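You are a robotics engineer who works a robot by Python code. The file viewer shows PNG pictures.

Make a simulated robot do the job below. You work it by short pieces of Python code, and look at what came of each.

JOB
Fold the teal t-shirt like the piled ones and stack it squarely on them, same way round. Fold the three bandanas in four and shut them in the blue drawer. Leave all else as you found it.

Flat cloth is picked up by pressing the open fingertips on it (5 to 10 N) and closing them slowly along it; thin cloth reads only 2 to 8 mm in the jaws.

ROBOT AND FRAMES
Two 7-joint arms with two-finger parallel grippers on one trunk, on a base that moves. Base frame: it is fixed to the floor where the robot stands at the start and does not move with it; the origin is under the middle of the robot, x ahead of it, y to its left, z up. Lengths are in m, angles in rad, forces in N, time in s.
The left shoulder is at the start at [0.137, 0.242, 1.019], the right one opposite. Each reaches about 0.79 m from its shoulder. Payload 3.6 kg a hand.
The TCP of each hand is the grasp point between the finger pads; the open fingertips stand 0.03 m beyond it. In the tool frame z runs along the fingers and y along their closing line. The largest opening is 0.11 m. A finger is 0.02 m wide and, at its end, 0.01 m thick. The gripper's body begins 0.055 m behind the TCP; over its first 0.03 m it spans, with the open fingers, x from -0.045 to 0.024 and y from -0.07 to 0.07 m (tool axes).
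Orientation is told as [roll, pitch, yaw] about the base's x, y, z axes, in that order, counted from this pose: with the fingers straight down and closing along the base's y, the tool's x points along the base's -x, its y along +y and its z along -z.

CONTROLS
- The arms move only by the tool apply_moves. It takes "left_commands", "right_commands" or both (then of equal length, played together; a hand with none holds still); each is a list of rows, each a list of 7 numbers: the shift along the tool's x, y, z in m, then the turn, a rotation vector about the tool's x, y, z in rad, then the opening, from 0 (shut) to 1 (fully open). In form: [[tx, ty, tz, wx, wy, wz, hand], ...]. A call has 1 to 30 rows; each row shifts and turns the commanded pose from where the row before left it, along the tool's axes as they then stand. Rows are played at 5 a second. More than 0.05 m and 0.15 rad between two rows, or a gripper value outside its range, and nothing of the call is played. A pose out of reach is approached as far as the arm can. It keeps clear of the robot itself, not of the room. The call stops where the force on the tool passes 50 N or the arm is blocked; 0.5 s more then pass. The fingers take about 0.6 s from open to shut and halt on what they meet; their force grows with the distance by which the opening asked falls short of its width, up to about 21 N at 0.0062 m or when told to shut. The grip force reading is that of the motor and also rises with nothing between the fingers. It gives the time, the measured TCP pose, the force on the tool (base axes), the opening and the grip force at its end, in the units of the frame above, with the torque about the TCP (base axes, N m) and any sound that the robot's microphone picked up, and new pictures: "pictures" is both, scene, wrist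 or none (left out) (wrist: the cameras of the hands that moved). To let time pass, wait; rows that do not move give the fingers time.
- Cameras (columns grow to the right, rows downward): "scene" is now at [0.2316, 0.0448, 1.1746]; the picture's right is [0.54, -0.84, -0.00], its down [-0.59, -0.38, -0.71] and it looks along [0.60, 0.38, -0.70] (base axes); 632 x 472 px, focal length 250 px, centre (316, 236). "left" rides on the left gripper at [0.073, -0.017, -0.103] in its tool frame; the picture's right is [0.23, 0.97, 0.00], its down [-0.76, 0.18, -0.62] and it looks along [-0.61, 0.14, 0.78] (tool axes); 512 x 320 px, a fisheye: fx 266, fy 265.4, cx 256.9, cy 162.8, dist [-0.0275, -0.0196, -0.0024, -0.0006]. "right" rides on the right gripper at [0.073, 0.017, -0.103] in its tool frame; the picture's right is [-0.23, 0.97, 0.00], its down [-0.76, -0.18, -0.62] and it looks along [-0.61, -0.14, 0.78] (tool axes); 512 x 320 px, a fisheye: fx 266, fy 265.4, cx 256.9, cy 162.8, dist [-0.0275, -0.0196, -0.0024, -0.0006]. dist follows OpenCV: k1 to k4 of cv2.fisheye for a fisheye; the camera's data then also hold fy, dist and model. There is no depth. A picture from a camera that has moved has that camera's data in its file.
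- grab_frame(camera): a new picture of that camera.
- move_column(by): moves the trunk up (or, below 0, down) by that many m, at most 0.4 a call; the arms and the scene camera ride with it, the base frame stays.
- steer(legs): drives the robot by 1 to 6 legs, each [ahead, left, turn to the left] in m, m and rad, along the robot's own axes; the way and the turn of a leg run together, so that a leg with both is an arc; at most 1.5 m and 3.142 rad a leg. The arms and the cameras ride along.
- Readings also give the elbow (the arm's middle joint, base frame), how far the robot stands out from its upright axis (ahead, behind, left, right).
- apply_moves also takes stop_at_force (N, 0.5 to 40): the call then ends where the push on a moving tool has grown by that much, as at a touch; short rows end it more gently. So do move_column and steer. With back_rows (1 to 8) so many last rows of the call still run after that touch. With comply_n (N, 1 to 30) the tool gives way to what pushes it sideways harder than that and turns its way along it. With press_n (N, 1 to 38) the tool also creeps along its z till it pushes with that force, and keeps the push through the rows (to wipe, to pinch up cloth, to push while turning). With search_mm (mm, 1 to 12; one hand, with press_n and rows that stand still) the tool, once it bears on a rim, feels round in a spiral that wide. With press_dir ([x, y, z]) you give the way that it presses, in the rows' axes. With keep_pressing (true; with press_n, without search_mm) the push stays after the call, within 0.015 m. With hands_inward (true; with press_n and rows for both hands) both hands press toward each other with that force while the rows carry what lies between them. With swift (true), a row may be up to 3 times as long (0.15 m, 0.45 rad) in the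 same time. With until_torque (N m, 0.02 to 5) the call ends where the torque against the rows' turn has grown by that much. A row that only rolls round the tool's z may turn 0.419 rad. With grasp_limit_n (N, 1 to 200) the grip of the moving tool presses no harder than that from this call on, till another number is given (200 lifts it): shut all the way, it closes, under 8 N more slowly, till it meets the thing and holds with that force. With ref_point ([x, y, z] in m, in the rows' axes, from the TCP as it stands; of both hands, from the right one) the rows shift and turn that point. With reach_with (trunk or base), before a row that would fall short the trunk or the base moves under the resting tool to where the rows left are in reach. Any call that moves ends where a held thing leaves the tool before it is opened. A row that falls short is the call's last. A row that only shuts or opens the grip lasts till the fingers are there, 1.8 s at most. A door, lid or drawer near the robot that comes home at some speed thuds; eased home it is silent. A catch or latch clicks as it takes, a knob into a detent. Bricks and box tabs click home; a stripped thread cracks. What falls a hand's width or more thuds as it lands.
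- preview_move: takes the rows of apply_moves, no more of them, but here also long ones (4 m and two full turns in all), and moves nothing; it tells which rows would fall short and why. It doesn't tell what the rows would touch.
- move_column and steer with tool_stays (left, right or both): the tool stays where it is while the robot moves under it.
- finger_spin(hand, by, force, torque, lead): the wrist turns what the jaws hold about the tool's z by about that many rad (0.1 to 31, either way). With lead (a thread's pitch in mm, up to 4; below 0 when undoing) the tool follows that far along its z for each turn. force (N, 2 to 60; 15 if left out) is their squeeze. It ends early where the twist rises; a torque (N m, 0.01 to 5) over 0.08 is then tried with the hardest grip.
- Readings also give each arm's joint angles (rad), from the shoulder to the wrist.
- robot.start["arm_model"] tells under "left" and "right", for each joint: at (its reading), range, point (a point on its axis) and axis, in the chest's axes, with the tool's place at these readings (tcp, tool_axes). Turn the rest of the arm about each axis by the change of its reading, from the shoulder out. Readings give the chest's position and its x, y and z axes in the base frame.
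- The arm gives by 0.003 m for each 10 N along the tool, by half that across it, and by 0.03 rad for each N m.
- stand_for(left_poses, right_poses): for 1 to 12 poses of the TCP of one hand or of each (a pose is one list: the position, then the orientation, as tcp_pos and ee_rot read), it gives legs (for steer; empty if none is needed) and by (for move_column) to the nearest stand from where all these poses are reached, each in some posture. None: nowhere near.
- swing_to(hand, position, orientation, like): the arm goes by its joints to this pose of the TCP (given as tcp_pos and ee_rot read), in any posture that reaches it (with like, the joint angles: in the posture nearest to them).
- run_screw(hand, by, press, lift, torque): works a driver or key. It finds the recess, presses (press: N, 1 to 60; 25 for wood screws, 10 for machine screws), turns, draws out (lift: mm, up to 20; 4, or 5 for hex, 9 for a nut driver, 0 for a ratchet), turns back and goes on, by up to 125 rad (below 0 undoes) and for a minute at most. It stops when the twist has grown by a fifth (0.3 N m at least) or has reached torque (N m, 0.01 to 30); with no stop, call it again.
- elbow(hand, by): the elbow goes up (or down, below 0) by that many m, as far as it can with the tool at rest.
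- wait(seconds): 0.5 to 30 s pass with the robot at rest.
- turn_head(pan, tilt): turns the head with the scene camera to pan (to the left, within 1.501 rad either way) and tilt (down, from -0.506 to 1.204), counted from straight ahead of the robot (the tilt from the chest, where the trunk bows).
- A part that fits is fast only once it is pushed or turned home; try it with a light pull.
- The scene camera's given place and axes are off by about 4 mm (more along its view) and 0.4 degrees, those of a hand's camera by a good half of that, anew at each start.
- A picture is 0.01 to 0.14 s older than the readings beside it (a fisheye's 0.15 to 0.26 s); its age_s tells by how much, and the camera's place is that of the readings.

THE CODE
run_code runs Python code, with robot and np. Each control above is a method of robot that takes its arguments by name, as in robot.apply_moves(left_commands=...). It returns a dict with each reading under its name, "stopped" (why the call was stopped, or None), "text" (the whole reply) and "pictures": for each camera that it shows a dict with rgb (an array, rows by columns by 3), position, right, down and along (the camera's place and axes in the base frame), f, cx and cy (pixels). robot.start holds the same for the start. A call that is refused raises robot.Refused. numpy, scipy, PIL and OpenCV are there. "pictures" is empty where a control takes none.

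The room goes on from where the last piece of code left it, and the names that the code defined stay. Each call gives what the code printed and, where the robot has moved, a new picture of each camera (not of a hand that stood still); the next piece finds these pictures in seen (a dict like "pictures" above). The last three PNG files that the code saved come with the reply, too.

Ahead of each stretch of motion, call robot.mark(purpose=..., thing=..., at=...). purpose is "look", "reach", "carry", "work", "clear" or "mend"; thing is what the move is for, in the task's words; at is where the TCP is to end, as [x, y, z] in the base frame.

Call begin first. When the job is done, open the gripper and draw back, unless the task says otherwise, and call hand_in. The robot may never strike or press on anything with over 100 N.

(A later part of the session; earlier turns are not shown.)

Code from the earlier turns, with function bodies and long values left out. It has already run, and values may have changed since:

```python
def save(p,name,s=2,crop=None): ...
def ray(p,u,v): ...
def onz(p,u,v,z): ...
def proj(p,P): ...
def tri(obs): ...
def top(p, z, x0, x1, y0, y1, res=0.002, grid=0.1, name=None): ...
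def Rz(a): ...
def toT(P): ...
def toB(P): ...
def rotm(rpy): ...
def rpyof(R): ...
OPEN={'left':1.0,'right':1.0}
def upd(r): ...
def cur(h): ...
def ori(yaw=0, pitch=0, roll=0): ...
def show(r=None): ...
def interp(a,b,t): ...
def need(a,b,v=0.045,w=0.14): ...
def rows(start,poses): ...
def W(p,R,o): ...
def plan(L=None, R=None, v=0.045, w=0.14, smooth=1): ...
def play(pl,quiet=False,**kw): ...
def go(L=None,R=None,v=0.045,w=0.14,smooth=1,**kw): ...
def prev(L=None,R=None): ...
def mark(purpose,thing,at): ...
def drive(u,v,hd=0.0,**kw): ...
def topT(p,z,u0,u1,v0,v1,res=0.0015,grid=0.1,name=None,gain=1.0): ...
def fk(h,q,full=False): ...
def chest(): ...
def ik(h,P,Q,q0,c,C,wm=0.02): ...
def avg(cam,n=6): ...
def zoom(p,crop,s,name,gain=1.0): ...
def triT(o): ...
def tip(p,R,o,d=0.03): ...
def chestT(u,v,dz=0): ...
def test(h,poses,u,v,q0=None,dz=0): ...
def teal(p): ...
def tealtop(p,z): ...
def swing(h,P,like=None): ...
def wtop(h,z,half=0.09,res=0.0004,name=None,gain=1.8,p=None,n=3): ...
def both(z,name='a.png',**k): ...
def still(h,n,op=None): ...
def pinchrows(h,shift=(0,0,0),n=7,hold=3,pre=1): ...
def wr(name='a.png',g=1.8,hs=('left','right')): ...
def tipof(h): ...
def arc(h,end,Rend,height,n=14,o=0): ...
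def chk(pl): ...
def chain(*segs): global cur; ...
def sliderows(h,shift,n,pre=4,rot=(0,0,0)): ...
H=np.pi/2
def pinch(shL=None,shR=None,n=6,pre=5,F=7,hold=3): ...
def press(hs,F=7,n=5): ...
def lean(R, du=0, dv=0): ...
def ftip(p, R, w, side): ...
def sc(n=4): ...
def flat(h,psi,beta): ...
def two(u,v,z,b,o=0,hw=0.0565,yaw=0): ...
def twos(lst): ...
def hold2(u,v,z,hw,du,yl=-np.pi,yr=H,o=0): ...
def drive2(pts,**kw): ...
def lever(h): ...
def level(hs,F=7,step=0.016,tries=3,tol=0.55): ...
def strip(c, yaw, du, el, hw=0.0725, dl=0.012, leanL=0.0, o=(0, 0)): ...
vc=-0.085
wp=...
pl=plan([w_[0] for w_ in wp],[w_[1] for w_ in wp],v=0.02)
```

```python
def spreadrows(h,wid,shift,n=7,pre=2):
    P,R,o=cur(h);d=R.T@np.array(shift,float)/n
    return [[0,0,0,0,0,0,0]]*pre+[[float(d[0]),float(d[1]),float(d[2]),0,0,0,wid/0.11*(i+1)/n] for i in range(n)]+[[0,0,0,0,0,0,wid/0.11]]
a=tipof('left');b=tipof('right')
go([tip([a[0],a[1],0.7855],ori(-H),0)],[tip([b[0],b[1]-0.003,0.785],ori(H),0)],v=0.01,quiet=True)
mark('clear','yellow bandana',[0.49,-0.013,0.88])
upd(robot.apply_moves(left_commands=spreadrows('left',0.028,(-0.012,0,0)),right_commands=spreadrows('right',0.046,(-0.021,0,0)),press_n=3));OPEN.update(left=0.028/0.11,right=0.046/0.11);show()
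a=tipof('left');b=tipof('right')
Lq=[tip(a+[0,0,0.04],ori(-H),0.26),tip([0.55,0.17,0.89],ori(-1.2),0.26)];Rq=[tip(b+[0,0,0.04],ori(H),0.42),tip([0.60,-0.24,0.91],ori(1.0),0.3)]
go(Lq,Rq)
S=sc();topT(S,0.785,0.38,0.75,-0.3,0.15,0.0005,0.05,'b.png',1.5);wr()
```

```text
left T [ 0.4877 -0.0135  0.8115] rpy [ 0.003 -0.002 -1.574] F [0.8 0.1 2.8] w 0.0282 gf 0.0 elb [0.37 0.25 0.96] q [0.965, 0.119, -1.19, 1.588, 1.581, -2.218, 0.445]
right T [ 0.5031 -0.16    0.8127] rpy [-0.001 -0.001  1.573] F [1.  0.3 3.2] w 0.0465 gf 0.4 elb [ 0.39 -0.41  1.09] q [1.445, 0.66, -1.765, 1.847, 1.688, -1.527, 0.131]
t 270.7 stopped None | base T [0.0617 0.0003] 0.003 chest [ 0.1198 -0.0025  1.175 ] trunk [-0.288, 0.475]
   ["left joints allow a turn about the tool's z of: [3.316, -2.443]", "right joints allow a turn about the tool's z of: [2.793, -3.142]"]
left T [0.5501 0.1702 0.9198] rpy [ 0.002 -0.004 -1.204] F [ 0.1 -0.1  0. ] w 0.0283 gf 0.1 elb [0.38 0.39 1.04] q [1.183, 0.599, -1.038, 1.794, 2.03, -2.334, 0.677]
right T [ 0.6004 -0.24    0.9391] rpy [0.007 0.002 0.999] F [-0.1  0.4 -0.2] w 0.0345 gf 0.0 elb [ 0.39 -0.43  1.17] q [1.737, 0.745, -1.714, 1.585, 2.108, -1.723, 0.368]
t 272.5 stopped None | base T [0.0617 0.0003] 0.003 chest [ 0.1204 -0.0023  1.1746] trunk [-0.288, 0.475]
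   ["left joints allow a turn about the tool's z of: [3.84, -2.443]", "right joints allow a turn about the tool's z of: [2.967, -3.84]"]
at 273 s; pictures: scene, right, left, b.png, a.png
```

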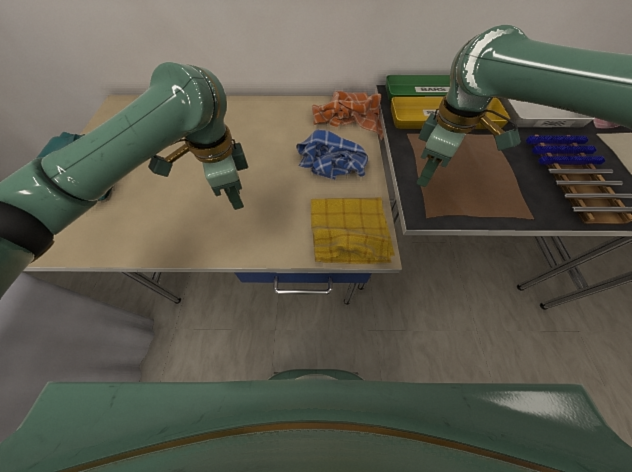

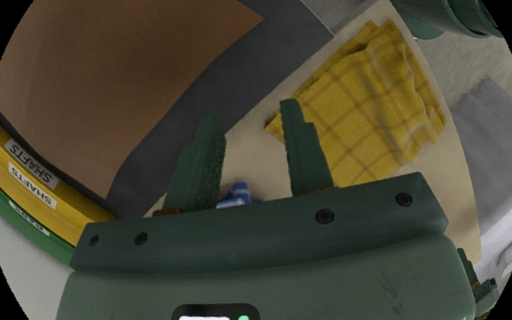

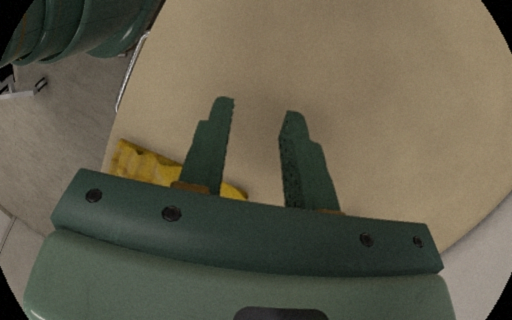

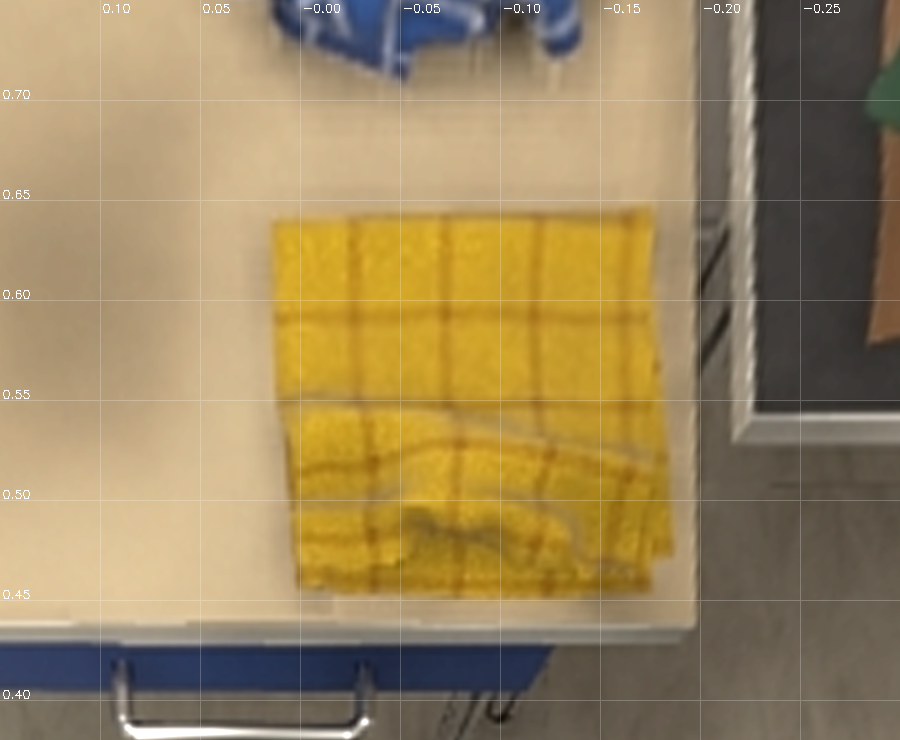

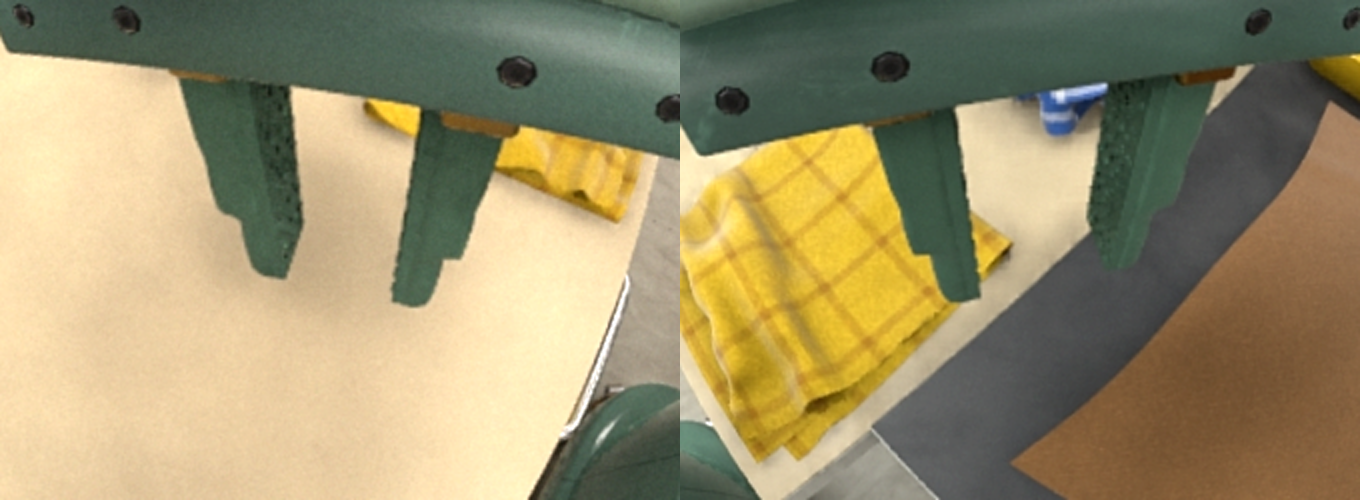

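```python
mark('reach','blue bandana',[0.78,0.04,0.85])
drive(0.24,0.06)
S=sc(6);zoom(S,(290,130,420,250),9,'a.png',1.7);topT(S,0.785,0.65,1.15,-0.25,0.15,0.0005,0.05,'b.png',1.6)
Rw=avg('right');save(np.clip(np.rot90(Rw['rgb'][0:220,150:512],2)*1.8,0,255),'c.png',3.3)
```

```text
left T [0.7286 0.2265 0.9198] rpy [ 0.004 -0.001 -1.207] F [0.  0.  0.2] w 0.0283 gf 0.0 elb [0.56 0.45 1.04] q [1.183, 0.597, -1.04, 1.794, 2.028, -2.335, 0.679]
right T [ 0.7773 -0.1831  0.939 ] rpy [0.005 0.002 0.999] F [ 0.1  0.2 -0.2] w 0.0345 gf 0.0 elb [ 0.57 -0.38  1.17] q [1.737, 0.745, -1.716, 1.588, 2.105, -1.723, 0.368]
t 275.6 stopped None | base T [0.2445 0.0552] -0.003 chest [0.2983 0.0558 1.1748] trunk [-0.288, 0.475]
at 276 s; pictures: scene, right, left, a.png, b.png, c.png
```

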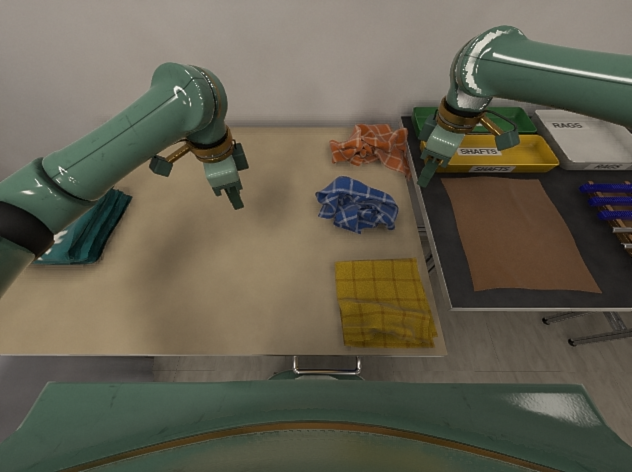

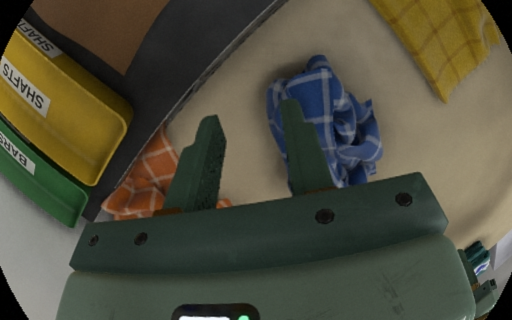

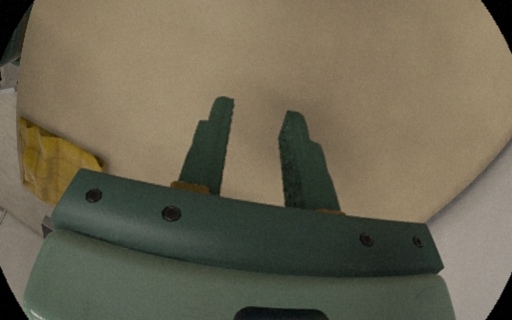

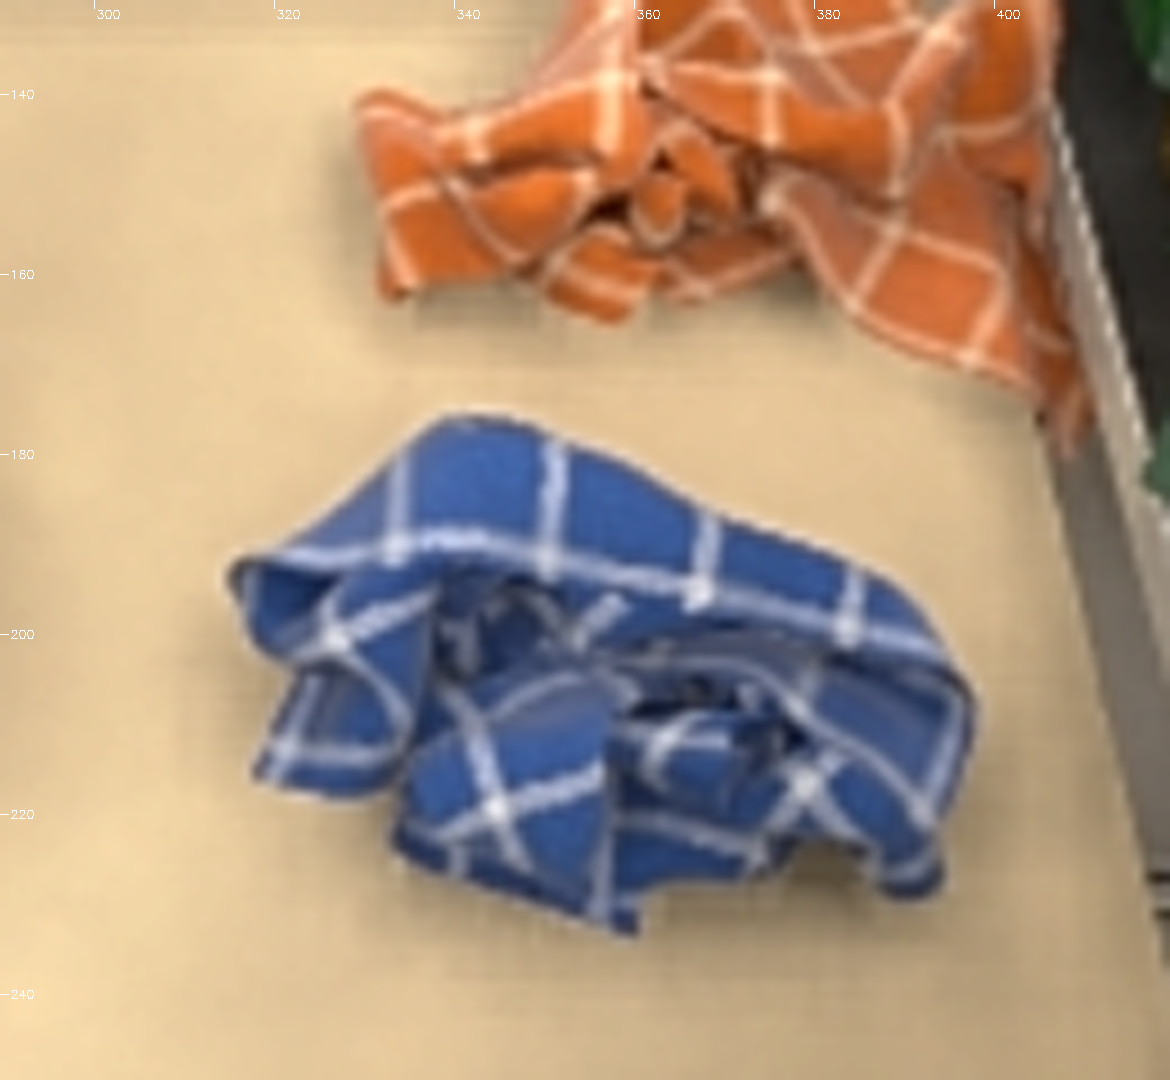

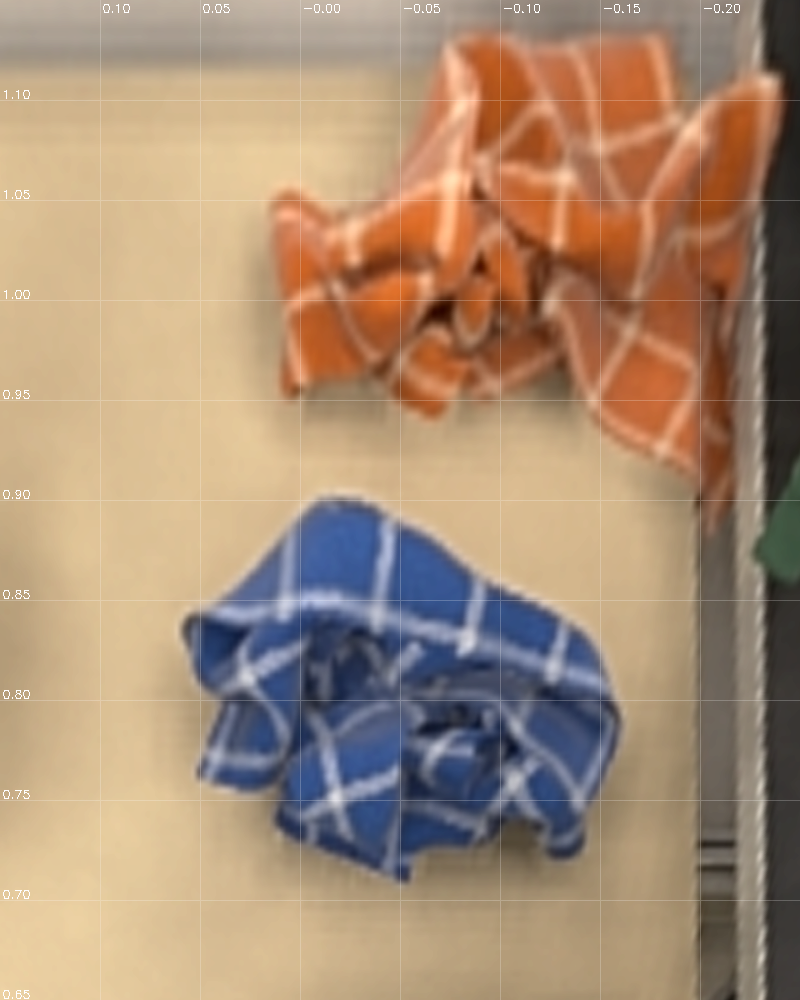

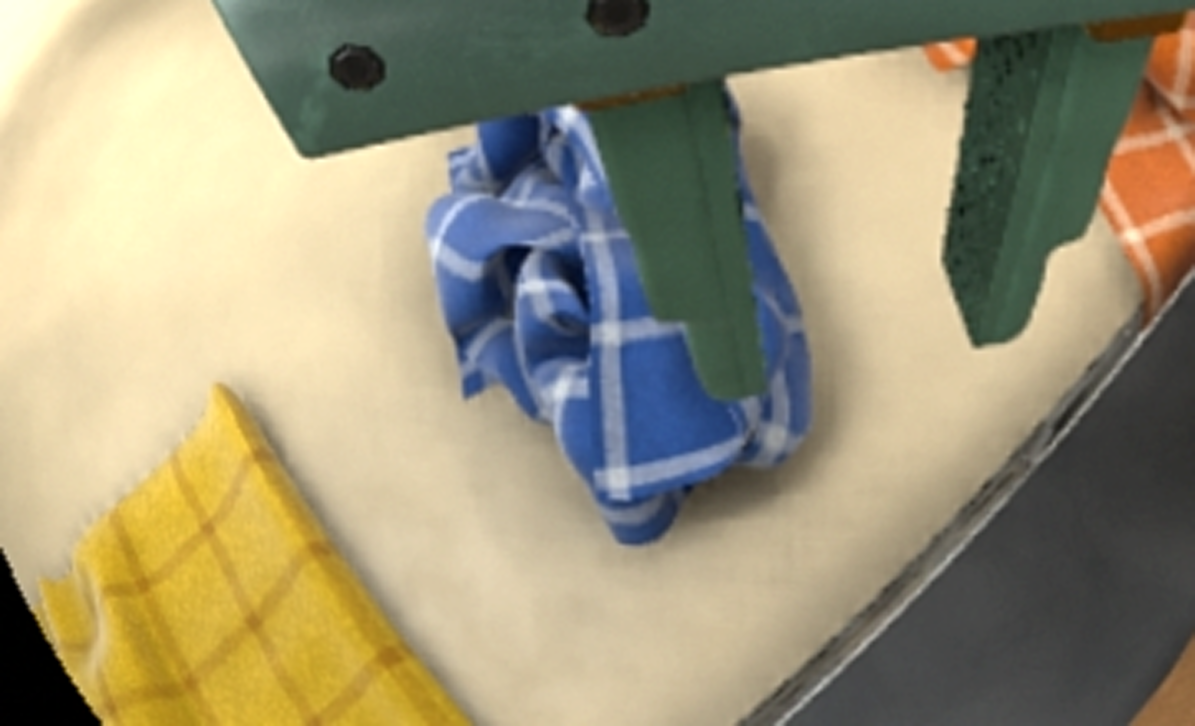

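```python
print('Q',triT([(S,392,222),(Rw,329.8,66.6)]))
RL=ori(np.radians(-114));w=0.024
Lp=[tip([0.755,0.08,0.86],ori(-1.8),w/0.11),tip([0.768,0.036,0.815],RL,w/0.11)]
pl=plan(Lp,None)
if chk(pl):
    play(pl);wtop('left',0.783,res=0.0003,name='b.png',gain=2.0);wr(hs=('left',),g=2.2)
```

```text
Q (array([ 0.73  , -0.1327,  0.8024]), [0.002, 0.002])
every row is in reach
left T [0.7676 0.0363 0.8447] rpy [-0.002  0.002 -1.991] F [ 0.2 -0.1  0.3] w 0.0253 gf 0.0 elb [0.58 0.26 1.01] q [1.119, -0.058, -1.018, 1.133, 1.52, -2.175, -0.293]
right T [ 0.7777 -0.1824  0.939 ] rpy [0.005 0.002 0.999] F [0.  0.5 0.2] w 0.0345 gf 0.1 elb [ 0.57 -0.38  1.17] q [1.737, 0.745, -1.716, 1.588, 2.105, -1.721, 0.368]
t 277.6 stopped None | base T [0.2445 0.0552] -0.003 chest [0.2987 0.0563 1.1747] trunk [-0.288, 0.475]
   ["left joints allow a turn about the tool's z of: [2.618, -3.316]"]
at 278 s; pictures: scene, left, b.png, a.png
```

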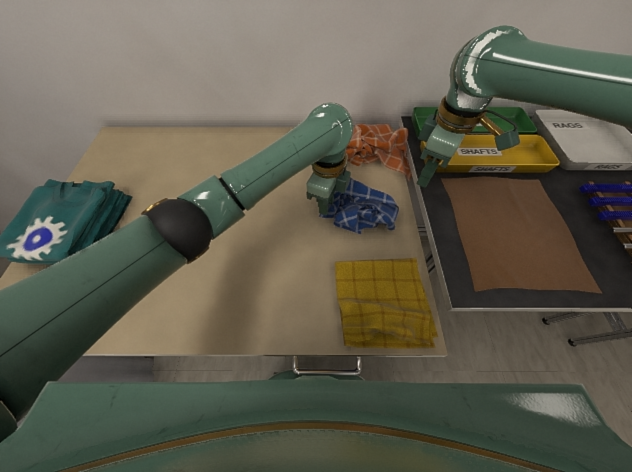

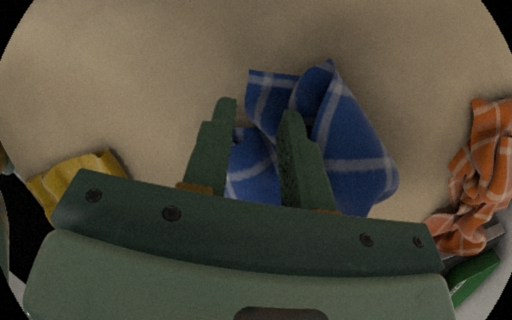

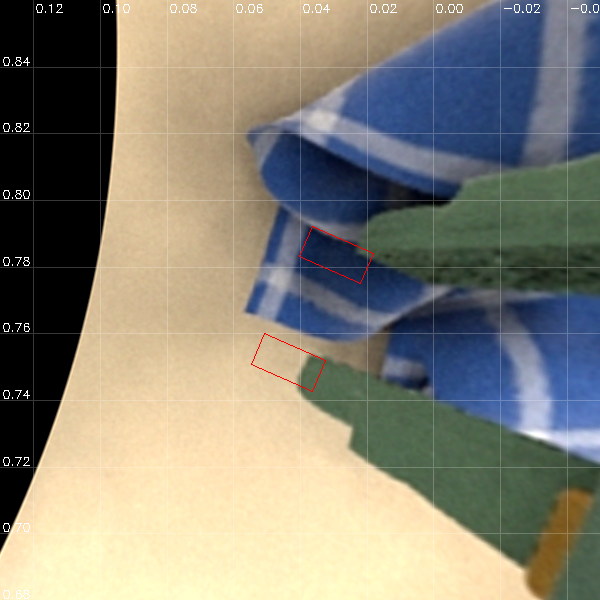

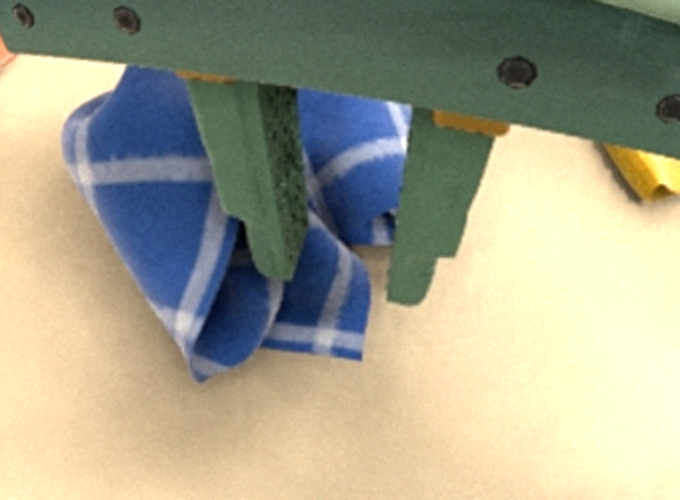

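```python
e1=np.array([0.95,-0.32,0]);RL=ori(np.radians(-108.6))
def cornerpinch(h,Pc,ein,eside,R,w=0.027,side=0.013,out=0.004,F=7,zc=0.7845,narrow=True,n=6):
    # Pc corner, ein: closing direction into the cloth, eside: along the other edge
    Pc=np.array([Pc[0],Pc[1],0.]);ein=np.array(ein,float);eside=np.array(eside,float)
    f=Pc+ein*out+eside*side;Z=np.array([0,0,1.]);w0=0.007 if narrow else w
    ps=[ftip(f+Z*0.803,R,w0,-ein),ftip(f+Z*zc,R,w0,-ein)]
    segs=[(ps,None,0.015) if h=='left' else (None,ps,0.015)]
    if narrow:
        po=[ftip(f+Z*(zc-0.0005),R,w,-ein)];segs.append((po,None,0.003) if h=='left' else (None,po,0.003))
    play(chain(*segs),quiet=True)
    r=press([h],F,4)
    if r[h+'_force'][2]<3: r=press([h],F,4)
    level([h],F,0.014)
    sh=tuple(ein*w*0.3)
    return pinch(sh if h=='left' else None,sh if h=='right' else None,n=n,pre=0,F=F)
mark('work','blue bandana',[0.78,0.038,0.811])
cornerpinch('left',(0.767,0.056),e1,(-0.32,-0.95,0),RL)
a=tipof('left');go([tip(a+[-0.005,0.012,0.05],RL,0)],v=0.025);wr(hs=('left',),g=2.2)
```

```text
{'left': (array([0.7859, 0.0352, 0.7809]), 7.2)}
levers {'left': 1.27}
levers {'left': 1.4}
levers {'left': 0.25}
left T [0.7924 0.0334 0.8105] rpy [ 0.026 -0.003 -1.898] F [-1.3 -0.4  6.1] w 0.0 gf 16.4 elb [0.58 0.24 1.01] q [1.126, -0.115, -1.019, 0.916, 1.349, -1.937, -0.433]
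right T [ 0.7772 -0.1828  0.9388] rpy [0.005 0.002 0.999] F [-0.   0.3  0.2] w 0.0345 gf 0.0 elb [ 0.57 -0.38  1.17] q [1.737, 0.745, -1.716, 1.588, 2.105, -1.721, 0.368]
t 284.5 stopped None | base T [0.2445 0.0552] -0.003 chest [0.2982 0.056  1.1748] trunk [-0.288, 0.475]
   ["left joints allow a turn about the tool's z of: [2.443, -3.665]"]
left T [0.7877 0.0456 0.8577] rpy [ 0.005  0.004 -1.896] F [ 0.2 -0.2 -0.3] w 0.0 gf 16.1 elb [0.59 0.25 1.02] q [1.157, -0.063, -0.979, 1.073, 1.517, -2.175, -0.257]
right T [ 0.7778 -0.183   0.9386] rpy [0.005 0.002 0.999] F [0.1 0.4 0.1] w 0.0345 gf 0.1 elb [ 0.57 -0.38  1.17] q [1.737, 0.745, -1.716, 1.588, 2.105, -1.723, 0.368]
t 285.7 stopped None | base T [0.2445 0.0552] -0.003 chest [0.2991 0.0561 1.1748] trunk [-0.288, 0.475]
   ["left joints allow a turn about the tool's z of: [2.618, -3.316]"]
at 286 s; pictures: scene, left, a.png
```

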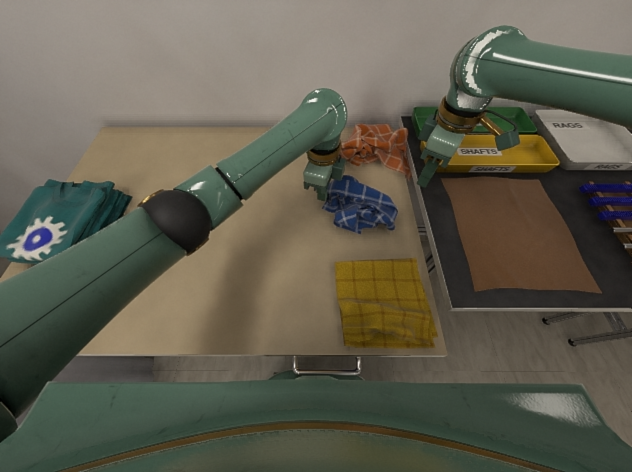

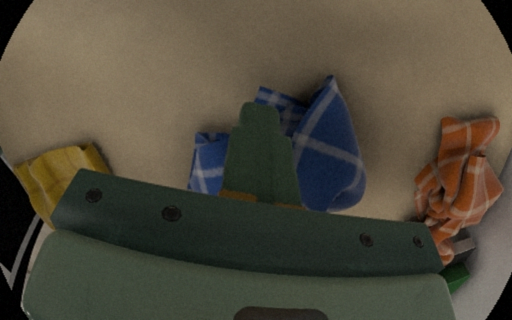

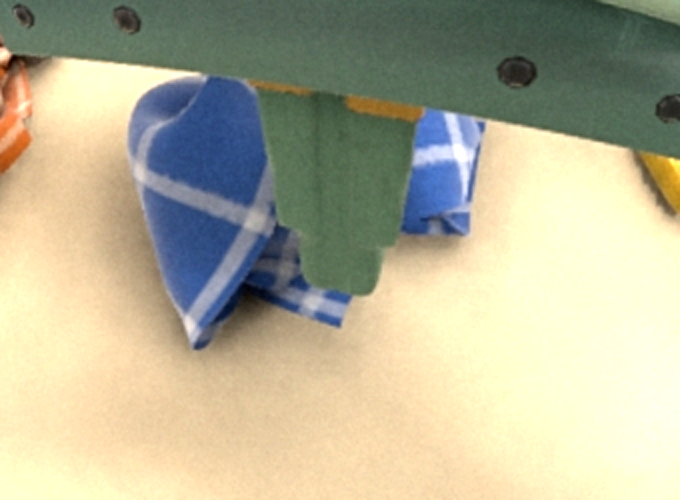

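```python
mark('mend','blue bandana',[0.78,0.038,0.85])
go([tip(tipof('left')+[0,0,-0.005],RL,0.4)]*1,v=0.01,quiet=True);upd(robot.apply_moves(left_commands=still('left',1)))
wtop('left',0.783,res=0.0003,name='b.png',gain=2.0);Lw=avg('left');save(np.clip(np.rot90(Lw['rgb'][40:220,170:400],2)*2.2,0,255),'a.png',4.5)
```

```text
at 287 s; pictures: scene, left, b.png, a.png
```

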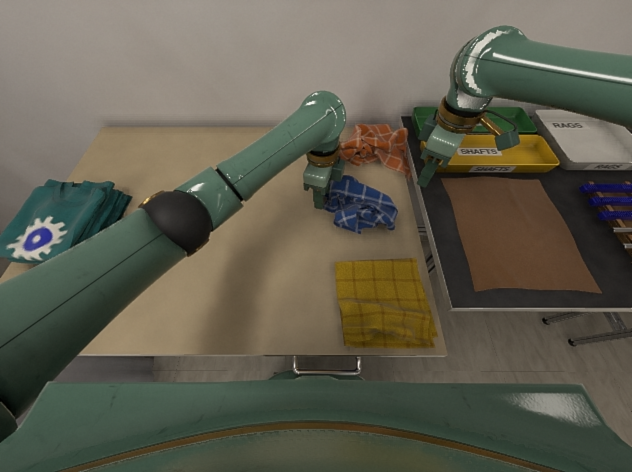

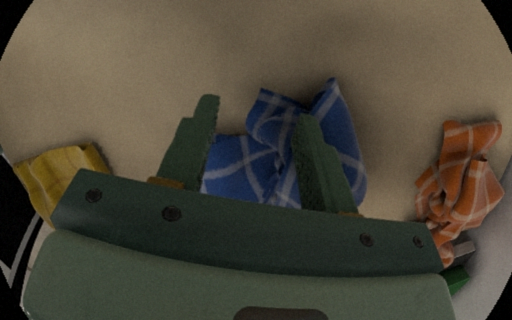

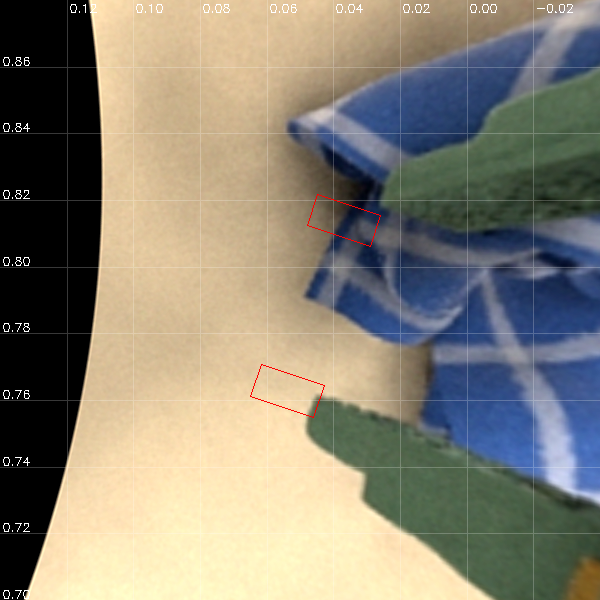

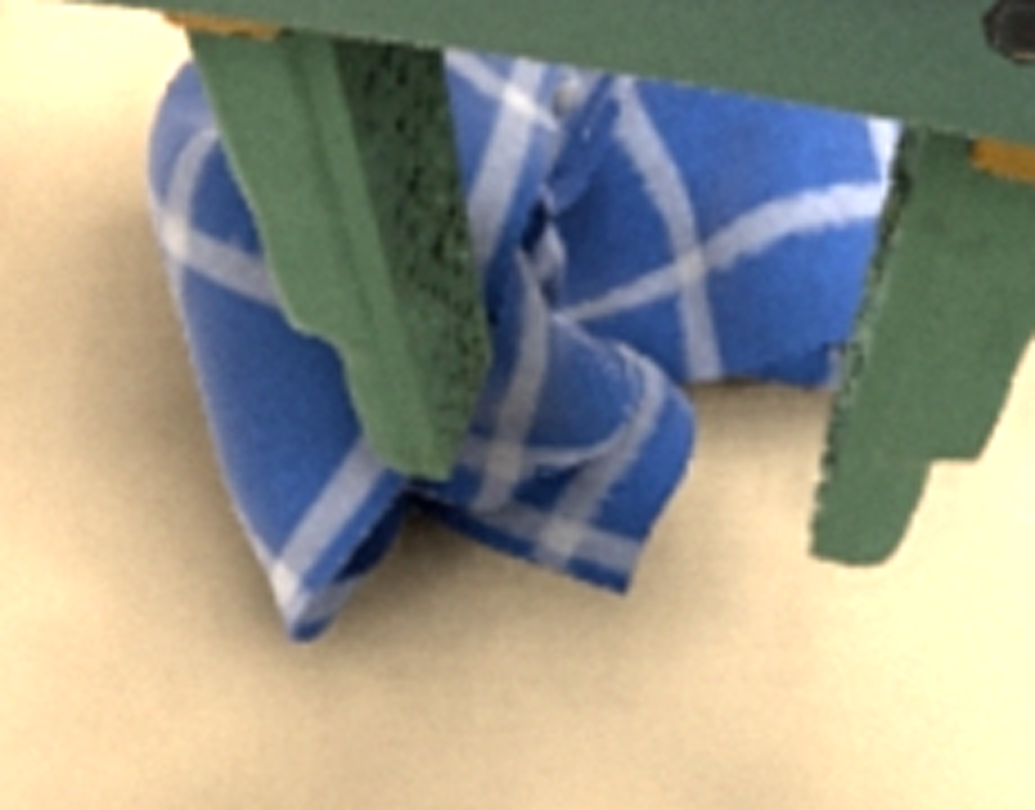

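```python
show()
```

```text
left T [0.7884 0.0456 0.8529] rpy [ 0.002 -0.007 -1.891] F [ 0.1 -0.3  0.1] w 0.044 gf 0.1 elb [0.59 0.25 1.02] q [1.152, -0.063, -0.976, 1.059, 1.506, -2.152, -0.274]
right T [ 0.7777 -0.1828  0.9386] rpy [0.005 0.002 0.999] F [0.1 0.3 0.1] w 0.0345 gf 0.1 elb [ 0.57 -0.38  1.17] q [1.737, 0.745, -1.716, 1.588, 2.105, -1.721, 0.368]
t 286.8 stopped None | base T [0.2445 0.0552] -0.003 chest [0.299  0.0561 1.1748] trunk [-0.288, 0.475]
   ["left joints allow a turn about the tool's z of: [2.618, -3.316]"]
at 287 s; pictures: none, as the robot has not moved
```

```python
p=sc(6);save(p,'a.png',2)
topT(p,0.785,0.40,1.15,-0.30,0.45,0.0008,0.1,'b.png',1.3)
wr('c.png')
```

```text
at 287 s; pictures: a.png, b.png, c.png
```

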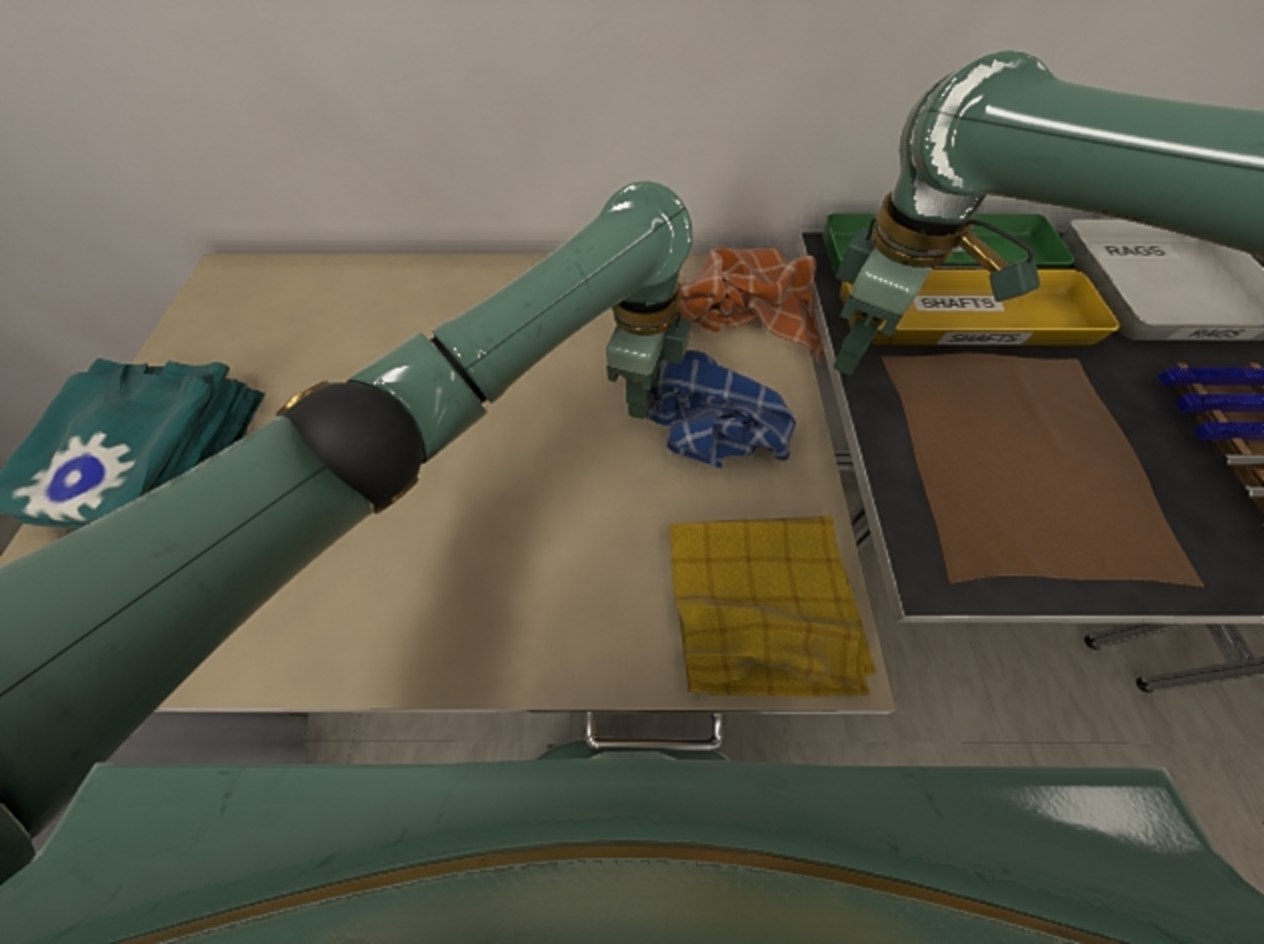

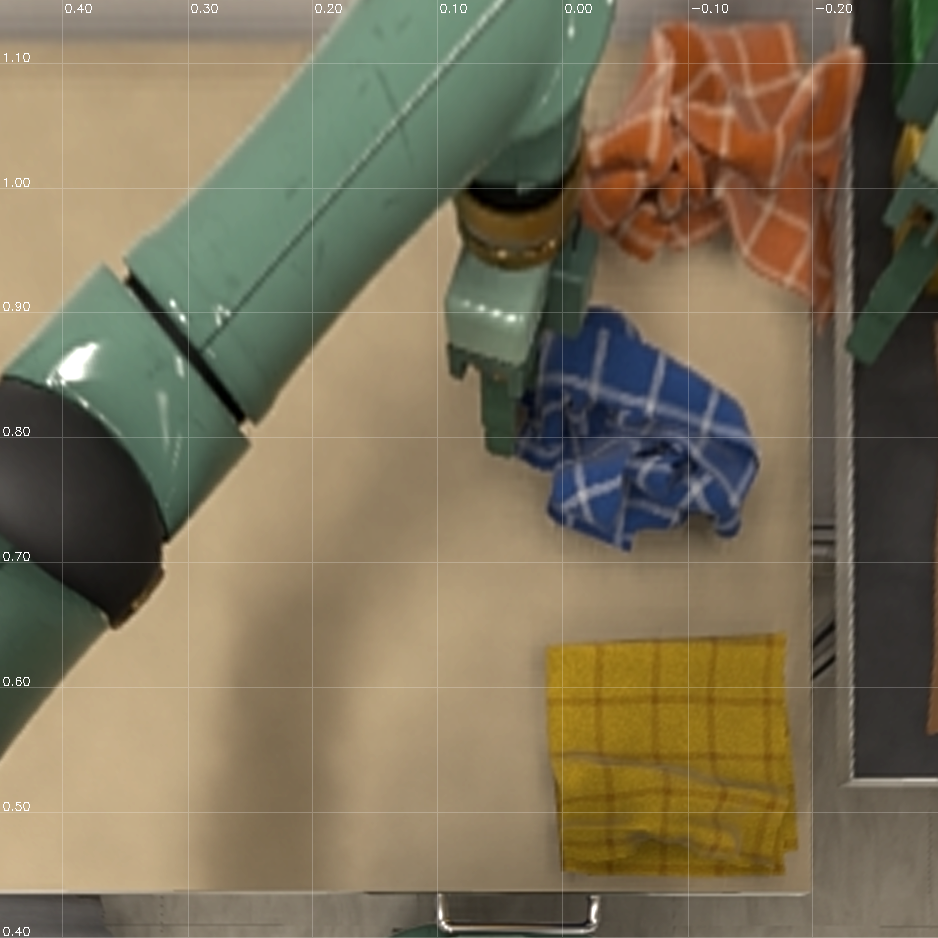

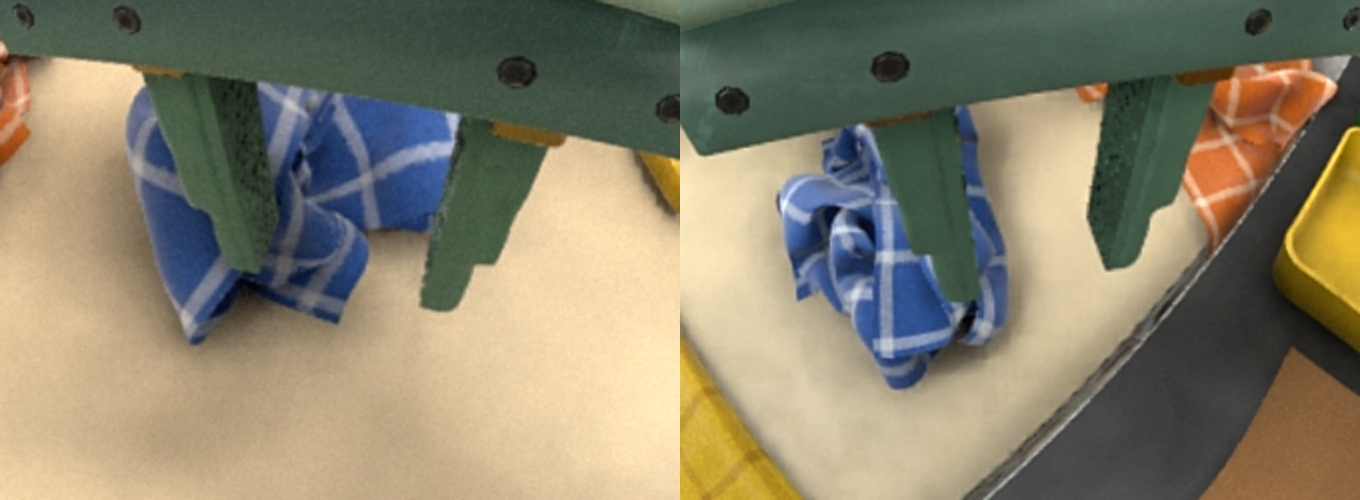

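```python
pl_=avg('left',8);pr_=avg('right',8)
wtop('left',0.782,half=0.09,res=0.0002,name='a.png',p=pl_)
zoom(pl_,(200,60,380,220),6,'b.png',2.0)
zoom(pr_,(230,40,400,220),6,'c.png',2.0)
```

```text
at 287 s; pictures: a.png, b.png, c.png
```

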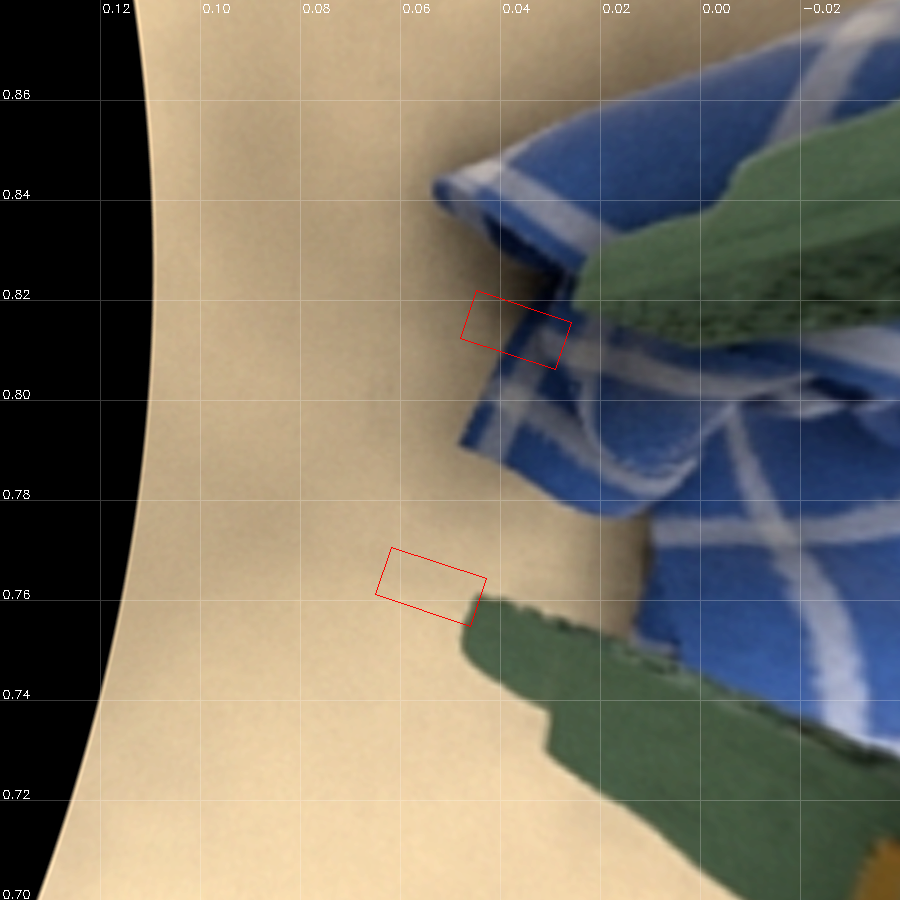

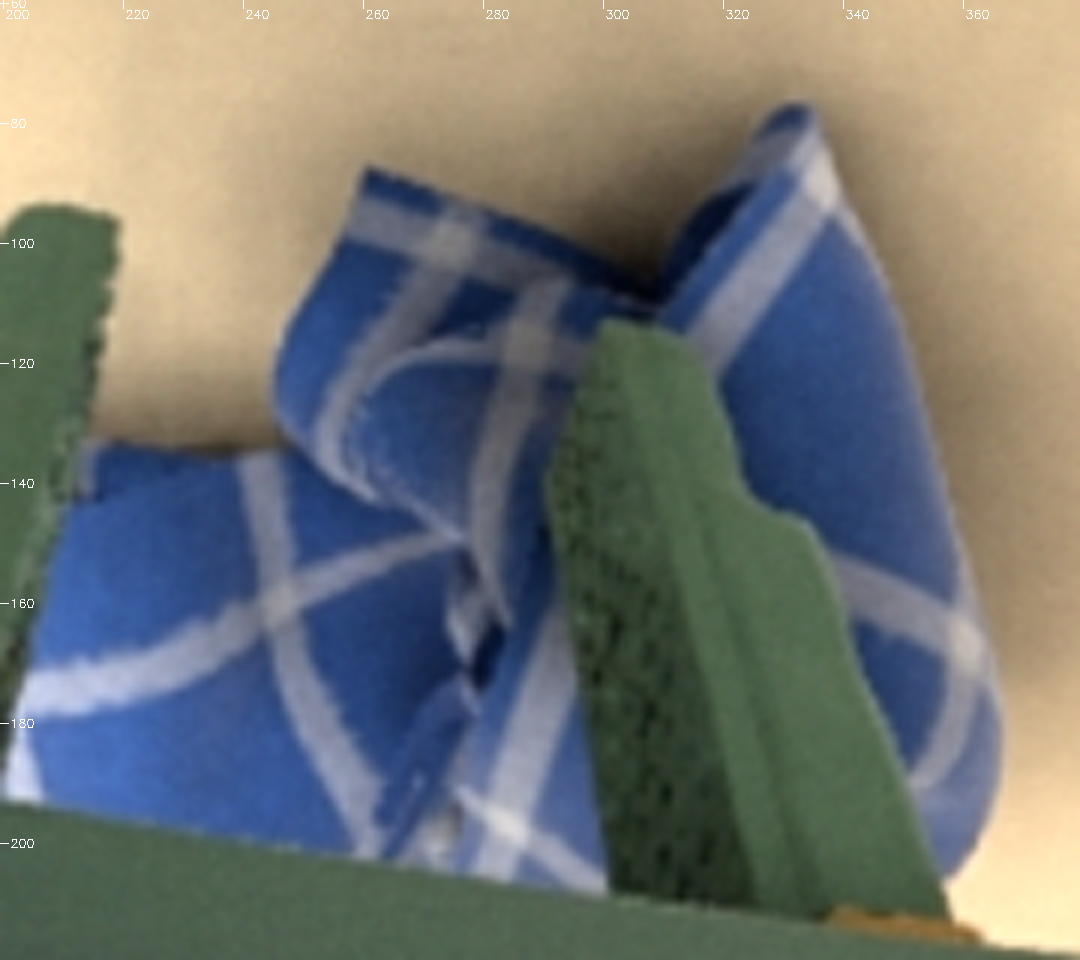

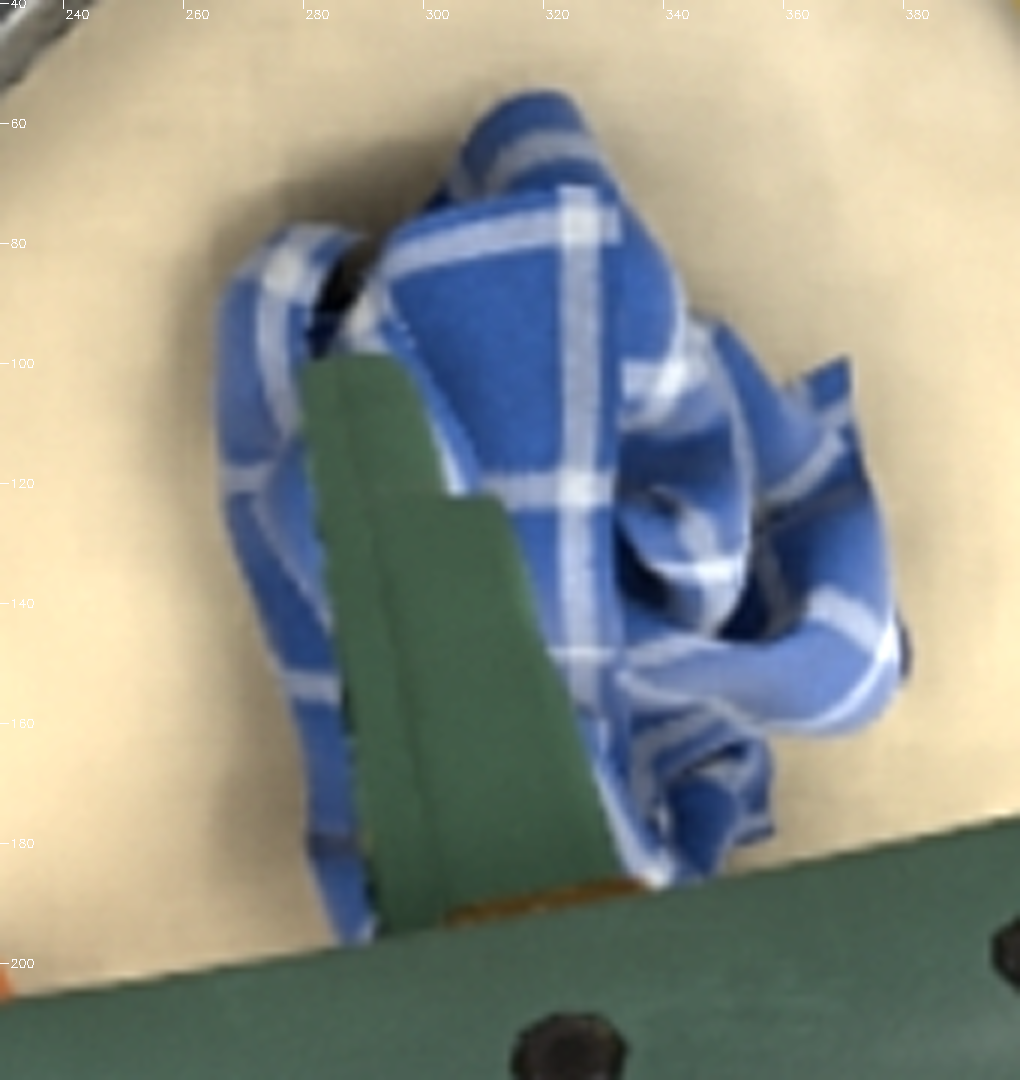

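```python
R=ori(-2.11)
mark('mend','blue bandana corner',[0.762,0.155,0.811])
pl=chain(([tip([0.794,0.038,0.803],R,0.02),tip([0.794,0.038,0.7835],R,0.02)],None,0.012))
play(pl,quiet=True)
r=press(['left'],5,4)
if r['left_force'][2]<3: r=press(['left'],5,4)
show()
wtop('left',0.782,half=0.07,res=0.0002,name='a.png')
```

```text
{'left': (array([0.7932, 0.0377, 0.781 ]), 5.5)}
left T [0.7933 0.0377 0.811 ] rpy [-0.004  0.    -2.109] F [ 0.1 -0.2  5.5] w 0.0021 gf 0.2 elb [0.58 0.23 1.01] q [1.14, -0.124, -1.012, 0.878, 1.374, -1.958, -0.654]
right T [ 0.7774 -0.1829  0.9386] rpy [0.005 0.002 0.999] F [0.1 0.3 0.2] w 0.0345 gf 0.0 elb [ 0.57 -0.38  1.17] q [1.737, 0.745, -1.716, 1.587, 2.105, -1.721, 0.368]
t 289.2 stopped None | base T [0.2445 0.0552] -0.003 chest [0.2986 0.0561 1.1749] trunk [-0.288, 0.475]
   ["left joints allow a turn about the tool's z of: [2.269, -3.84]"]
at 289 s; pictures: scene, left, a.png
```

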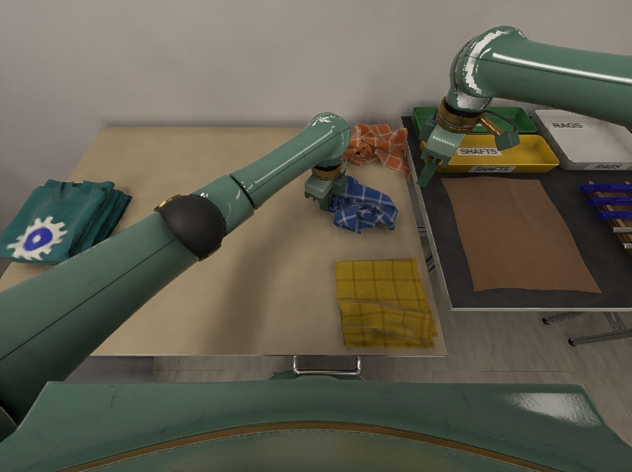

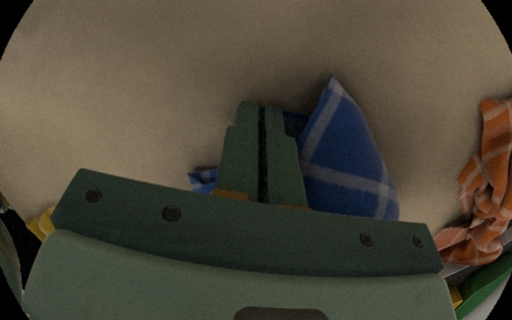

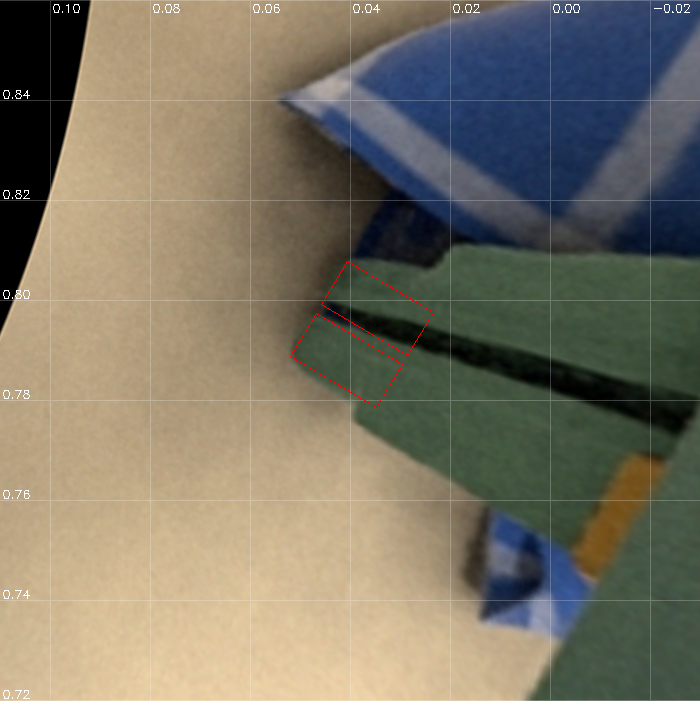

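```python
mark('work','blue bandana',[0.745,0.17,0.811])
r=upd(robot.apply_moves(left_commands=sliderows('left',(-0.048,0.132,0),10,pre=0),press_n=5));show()
p=sc(6)
topT(p,0.785,0.60,0.95,-0.22,0.28,0.0005,0.05,'b.png',1.4)
wtop('left',0.782,half=0.09,res=0.00025,name='a.png')
zoom(avg('right',5),(180,20,500,260),3,'c.png',2.0)
```

```text
left T [0.7463 0.1694 0.8108] rpy [-0.002  0.    -2.113] F [ 0.7 -1.5  5.3] w 0.0022 gf 0.3 elb [0.55 0.38 0.97] q [0.953, 0.332, -0.967, 1.504, 1.574, -2.171, -0.478]
right T [ 0.7774 -0.183   0.9386] rpy [0.005 0.002 0.999] F [-0.1  0.3  0.1] w 0.0345 gf 0.0 elb [ 0.57 -0.38  1.17] q [1.737, 0.745, -1.716, 1.588, 2.105, -1.721, 0.368]
t 291.7 stopped None | base T [0.2445 0.0552] -0.003 chest [0.2986 0.056  1.1748] trunk [-0.288, 0.475]
   ["left joints allow a turn about the tool's z of: [2.443, -3.491]"]
at 292 s; pictures: scene, left, b.png, a.png, c.png
```

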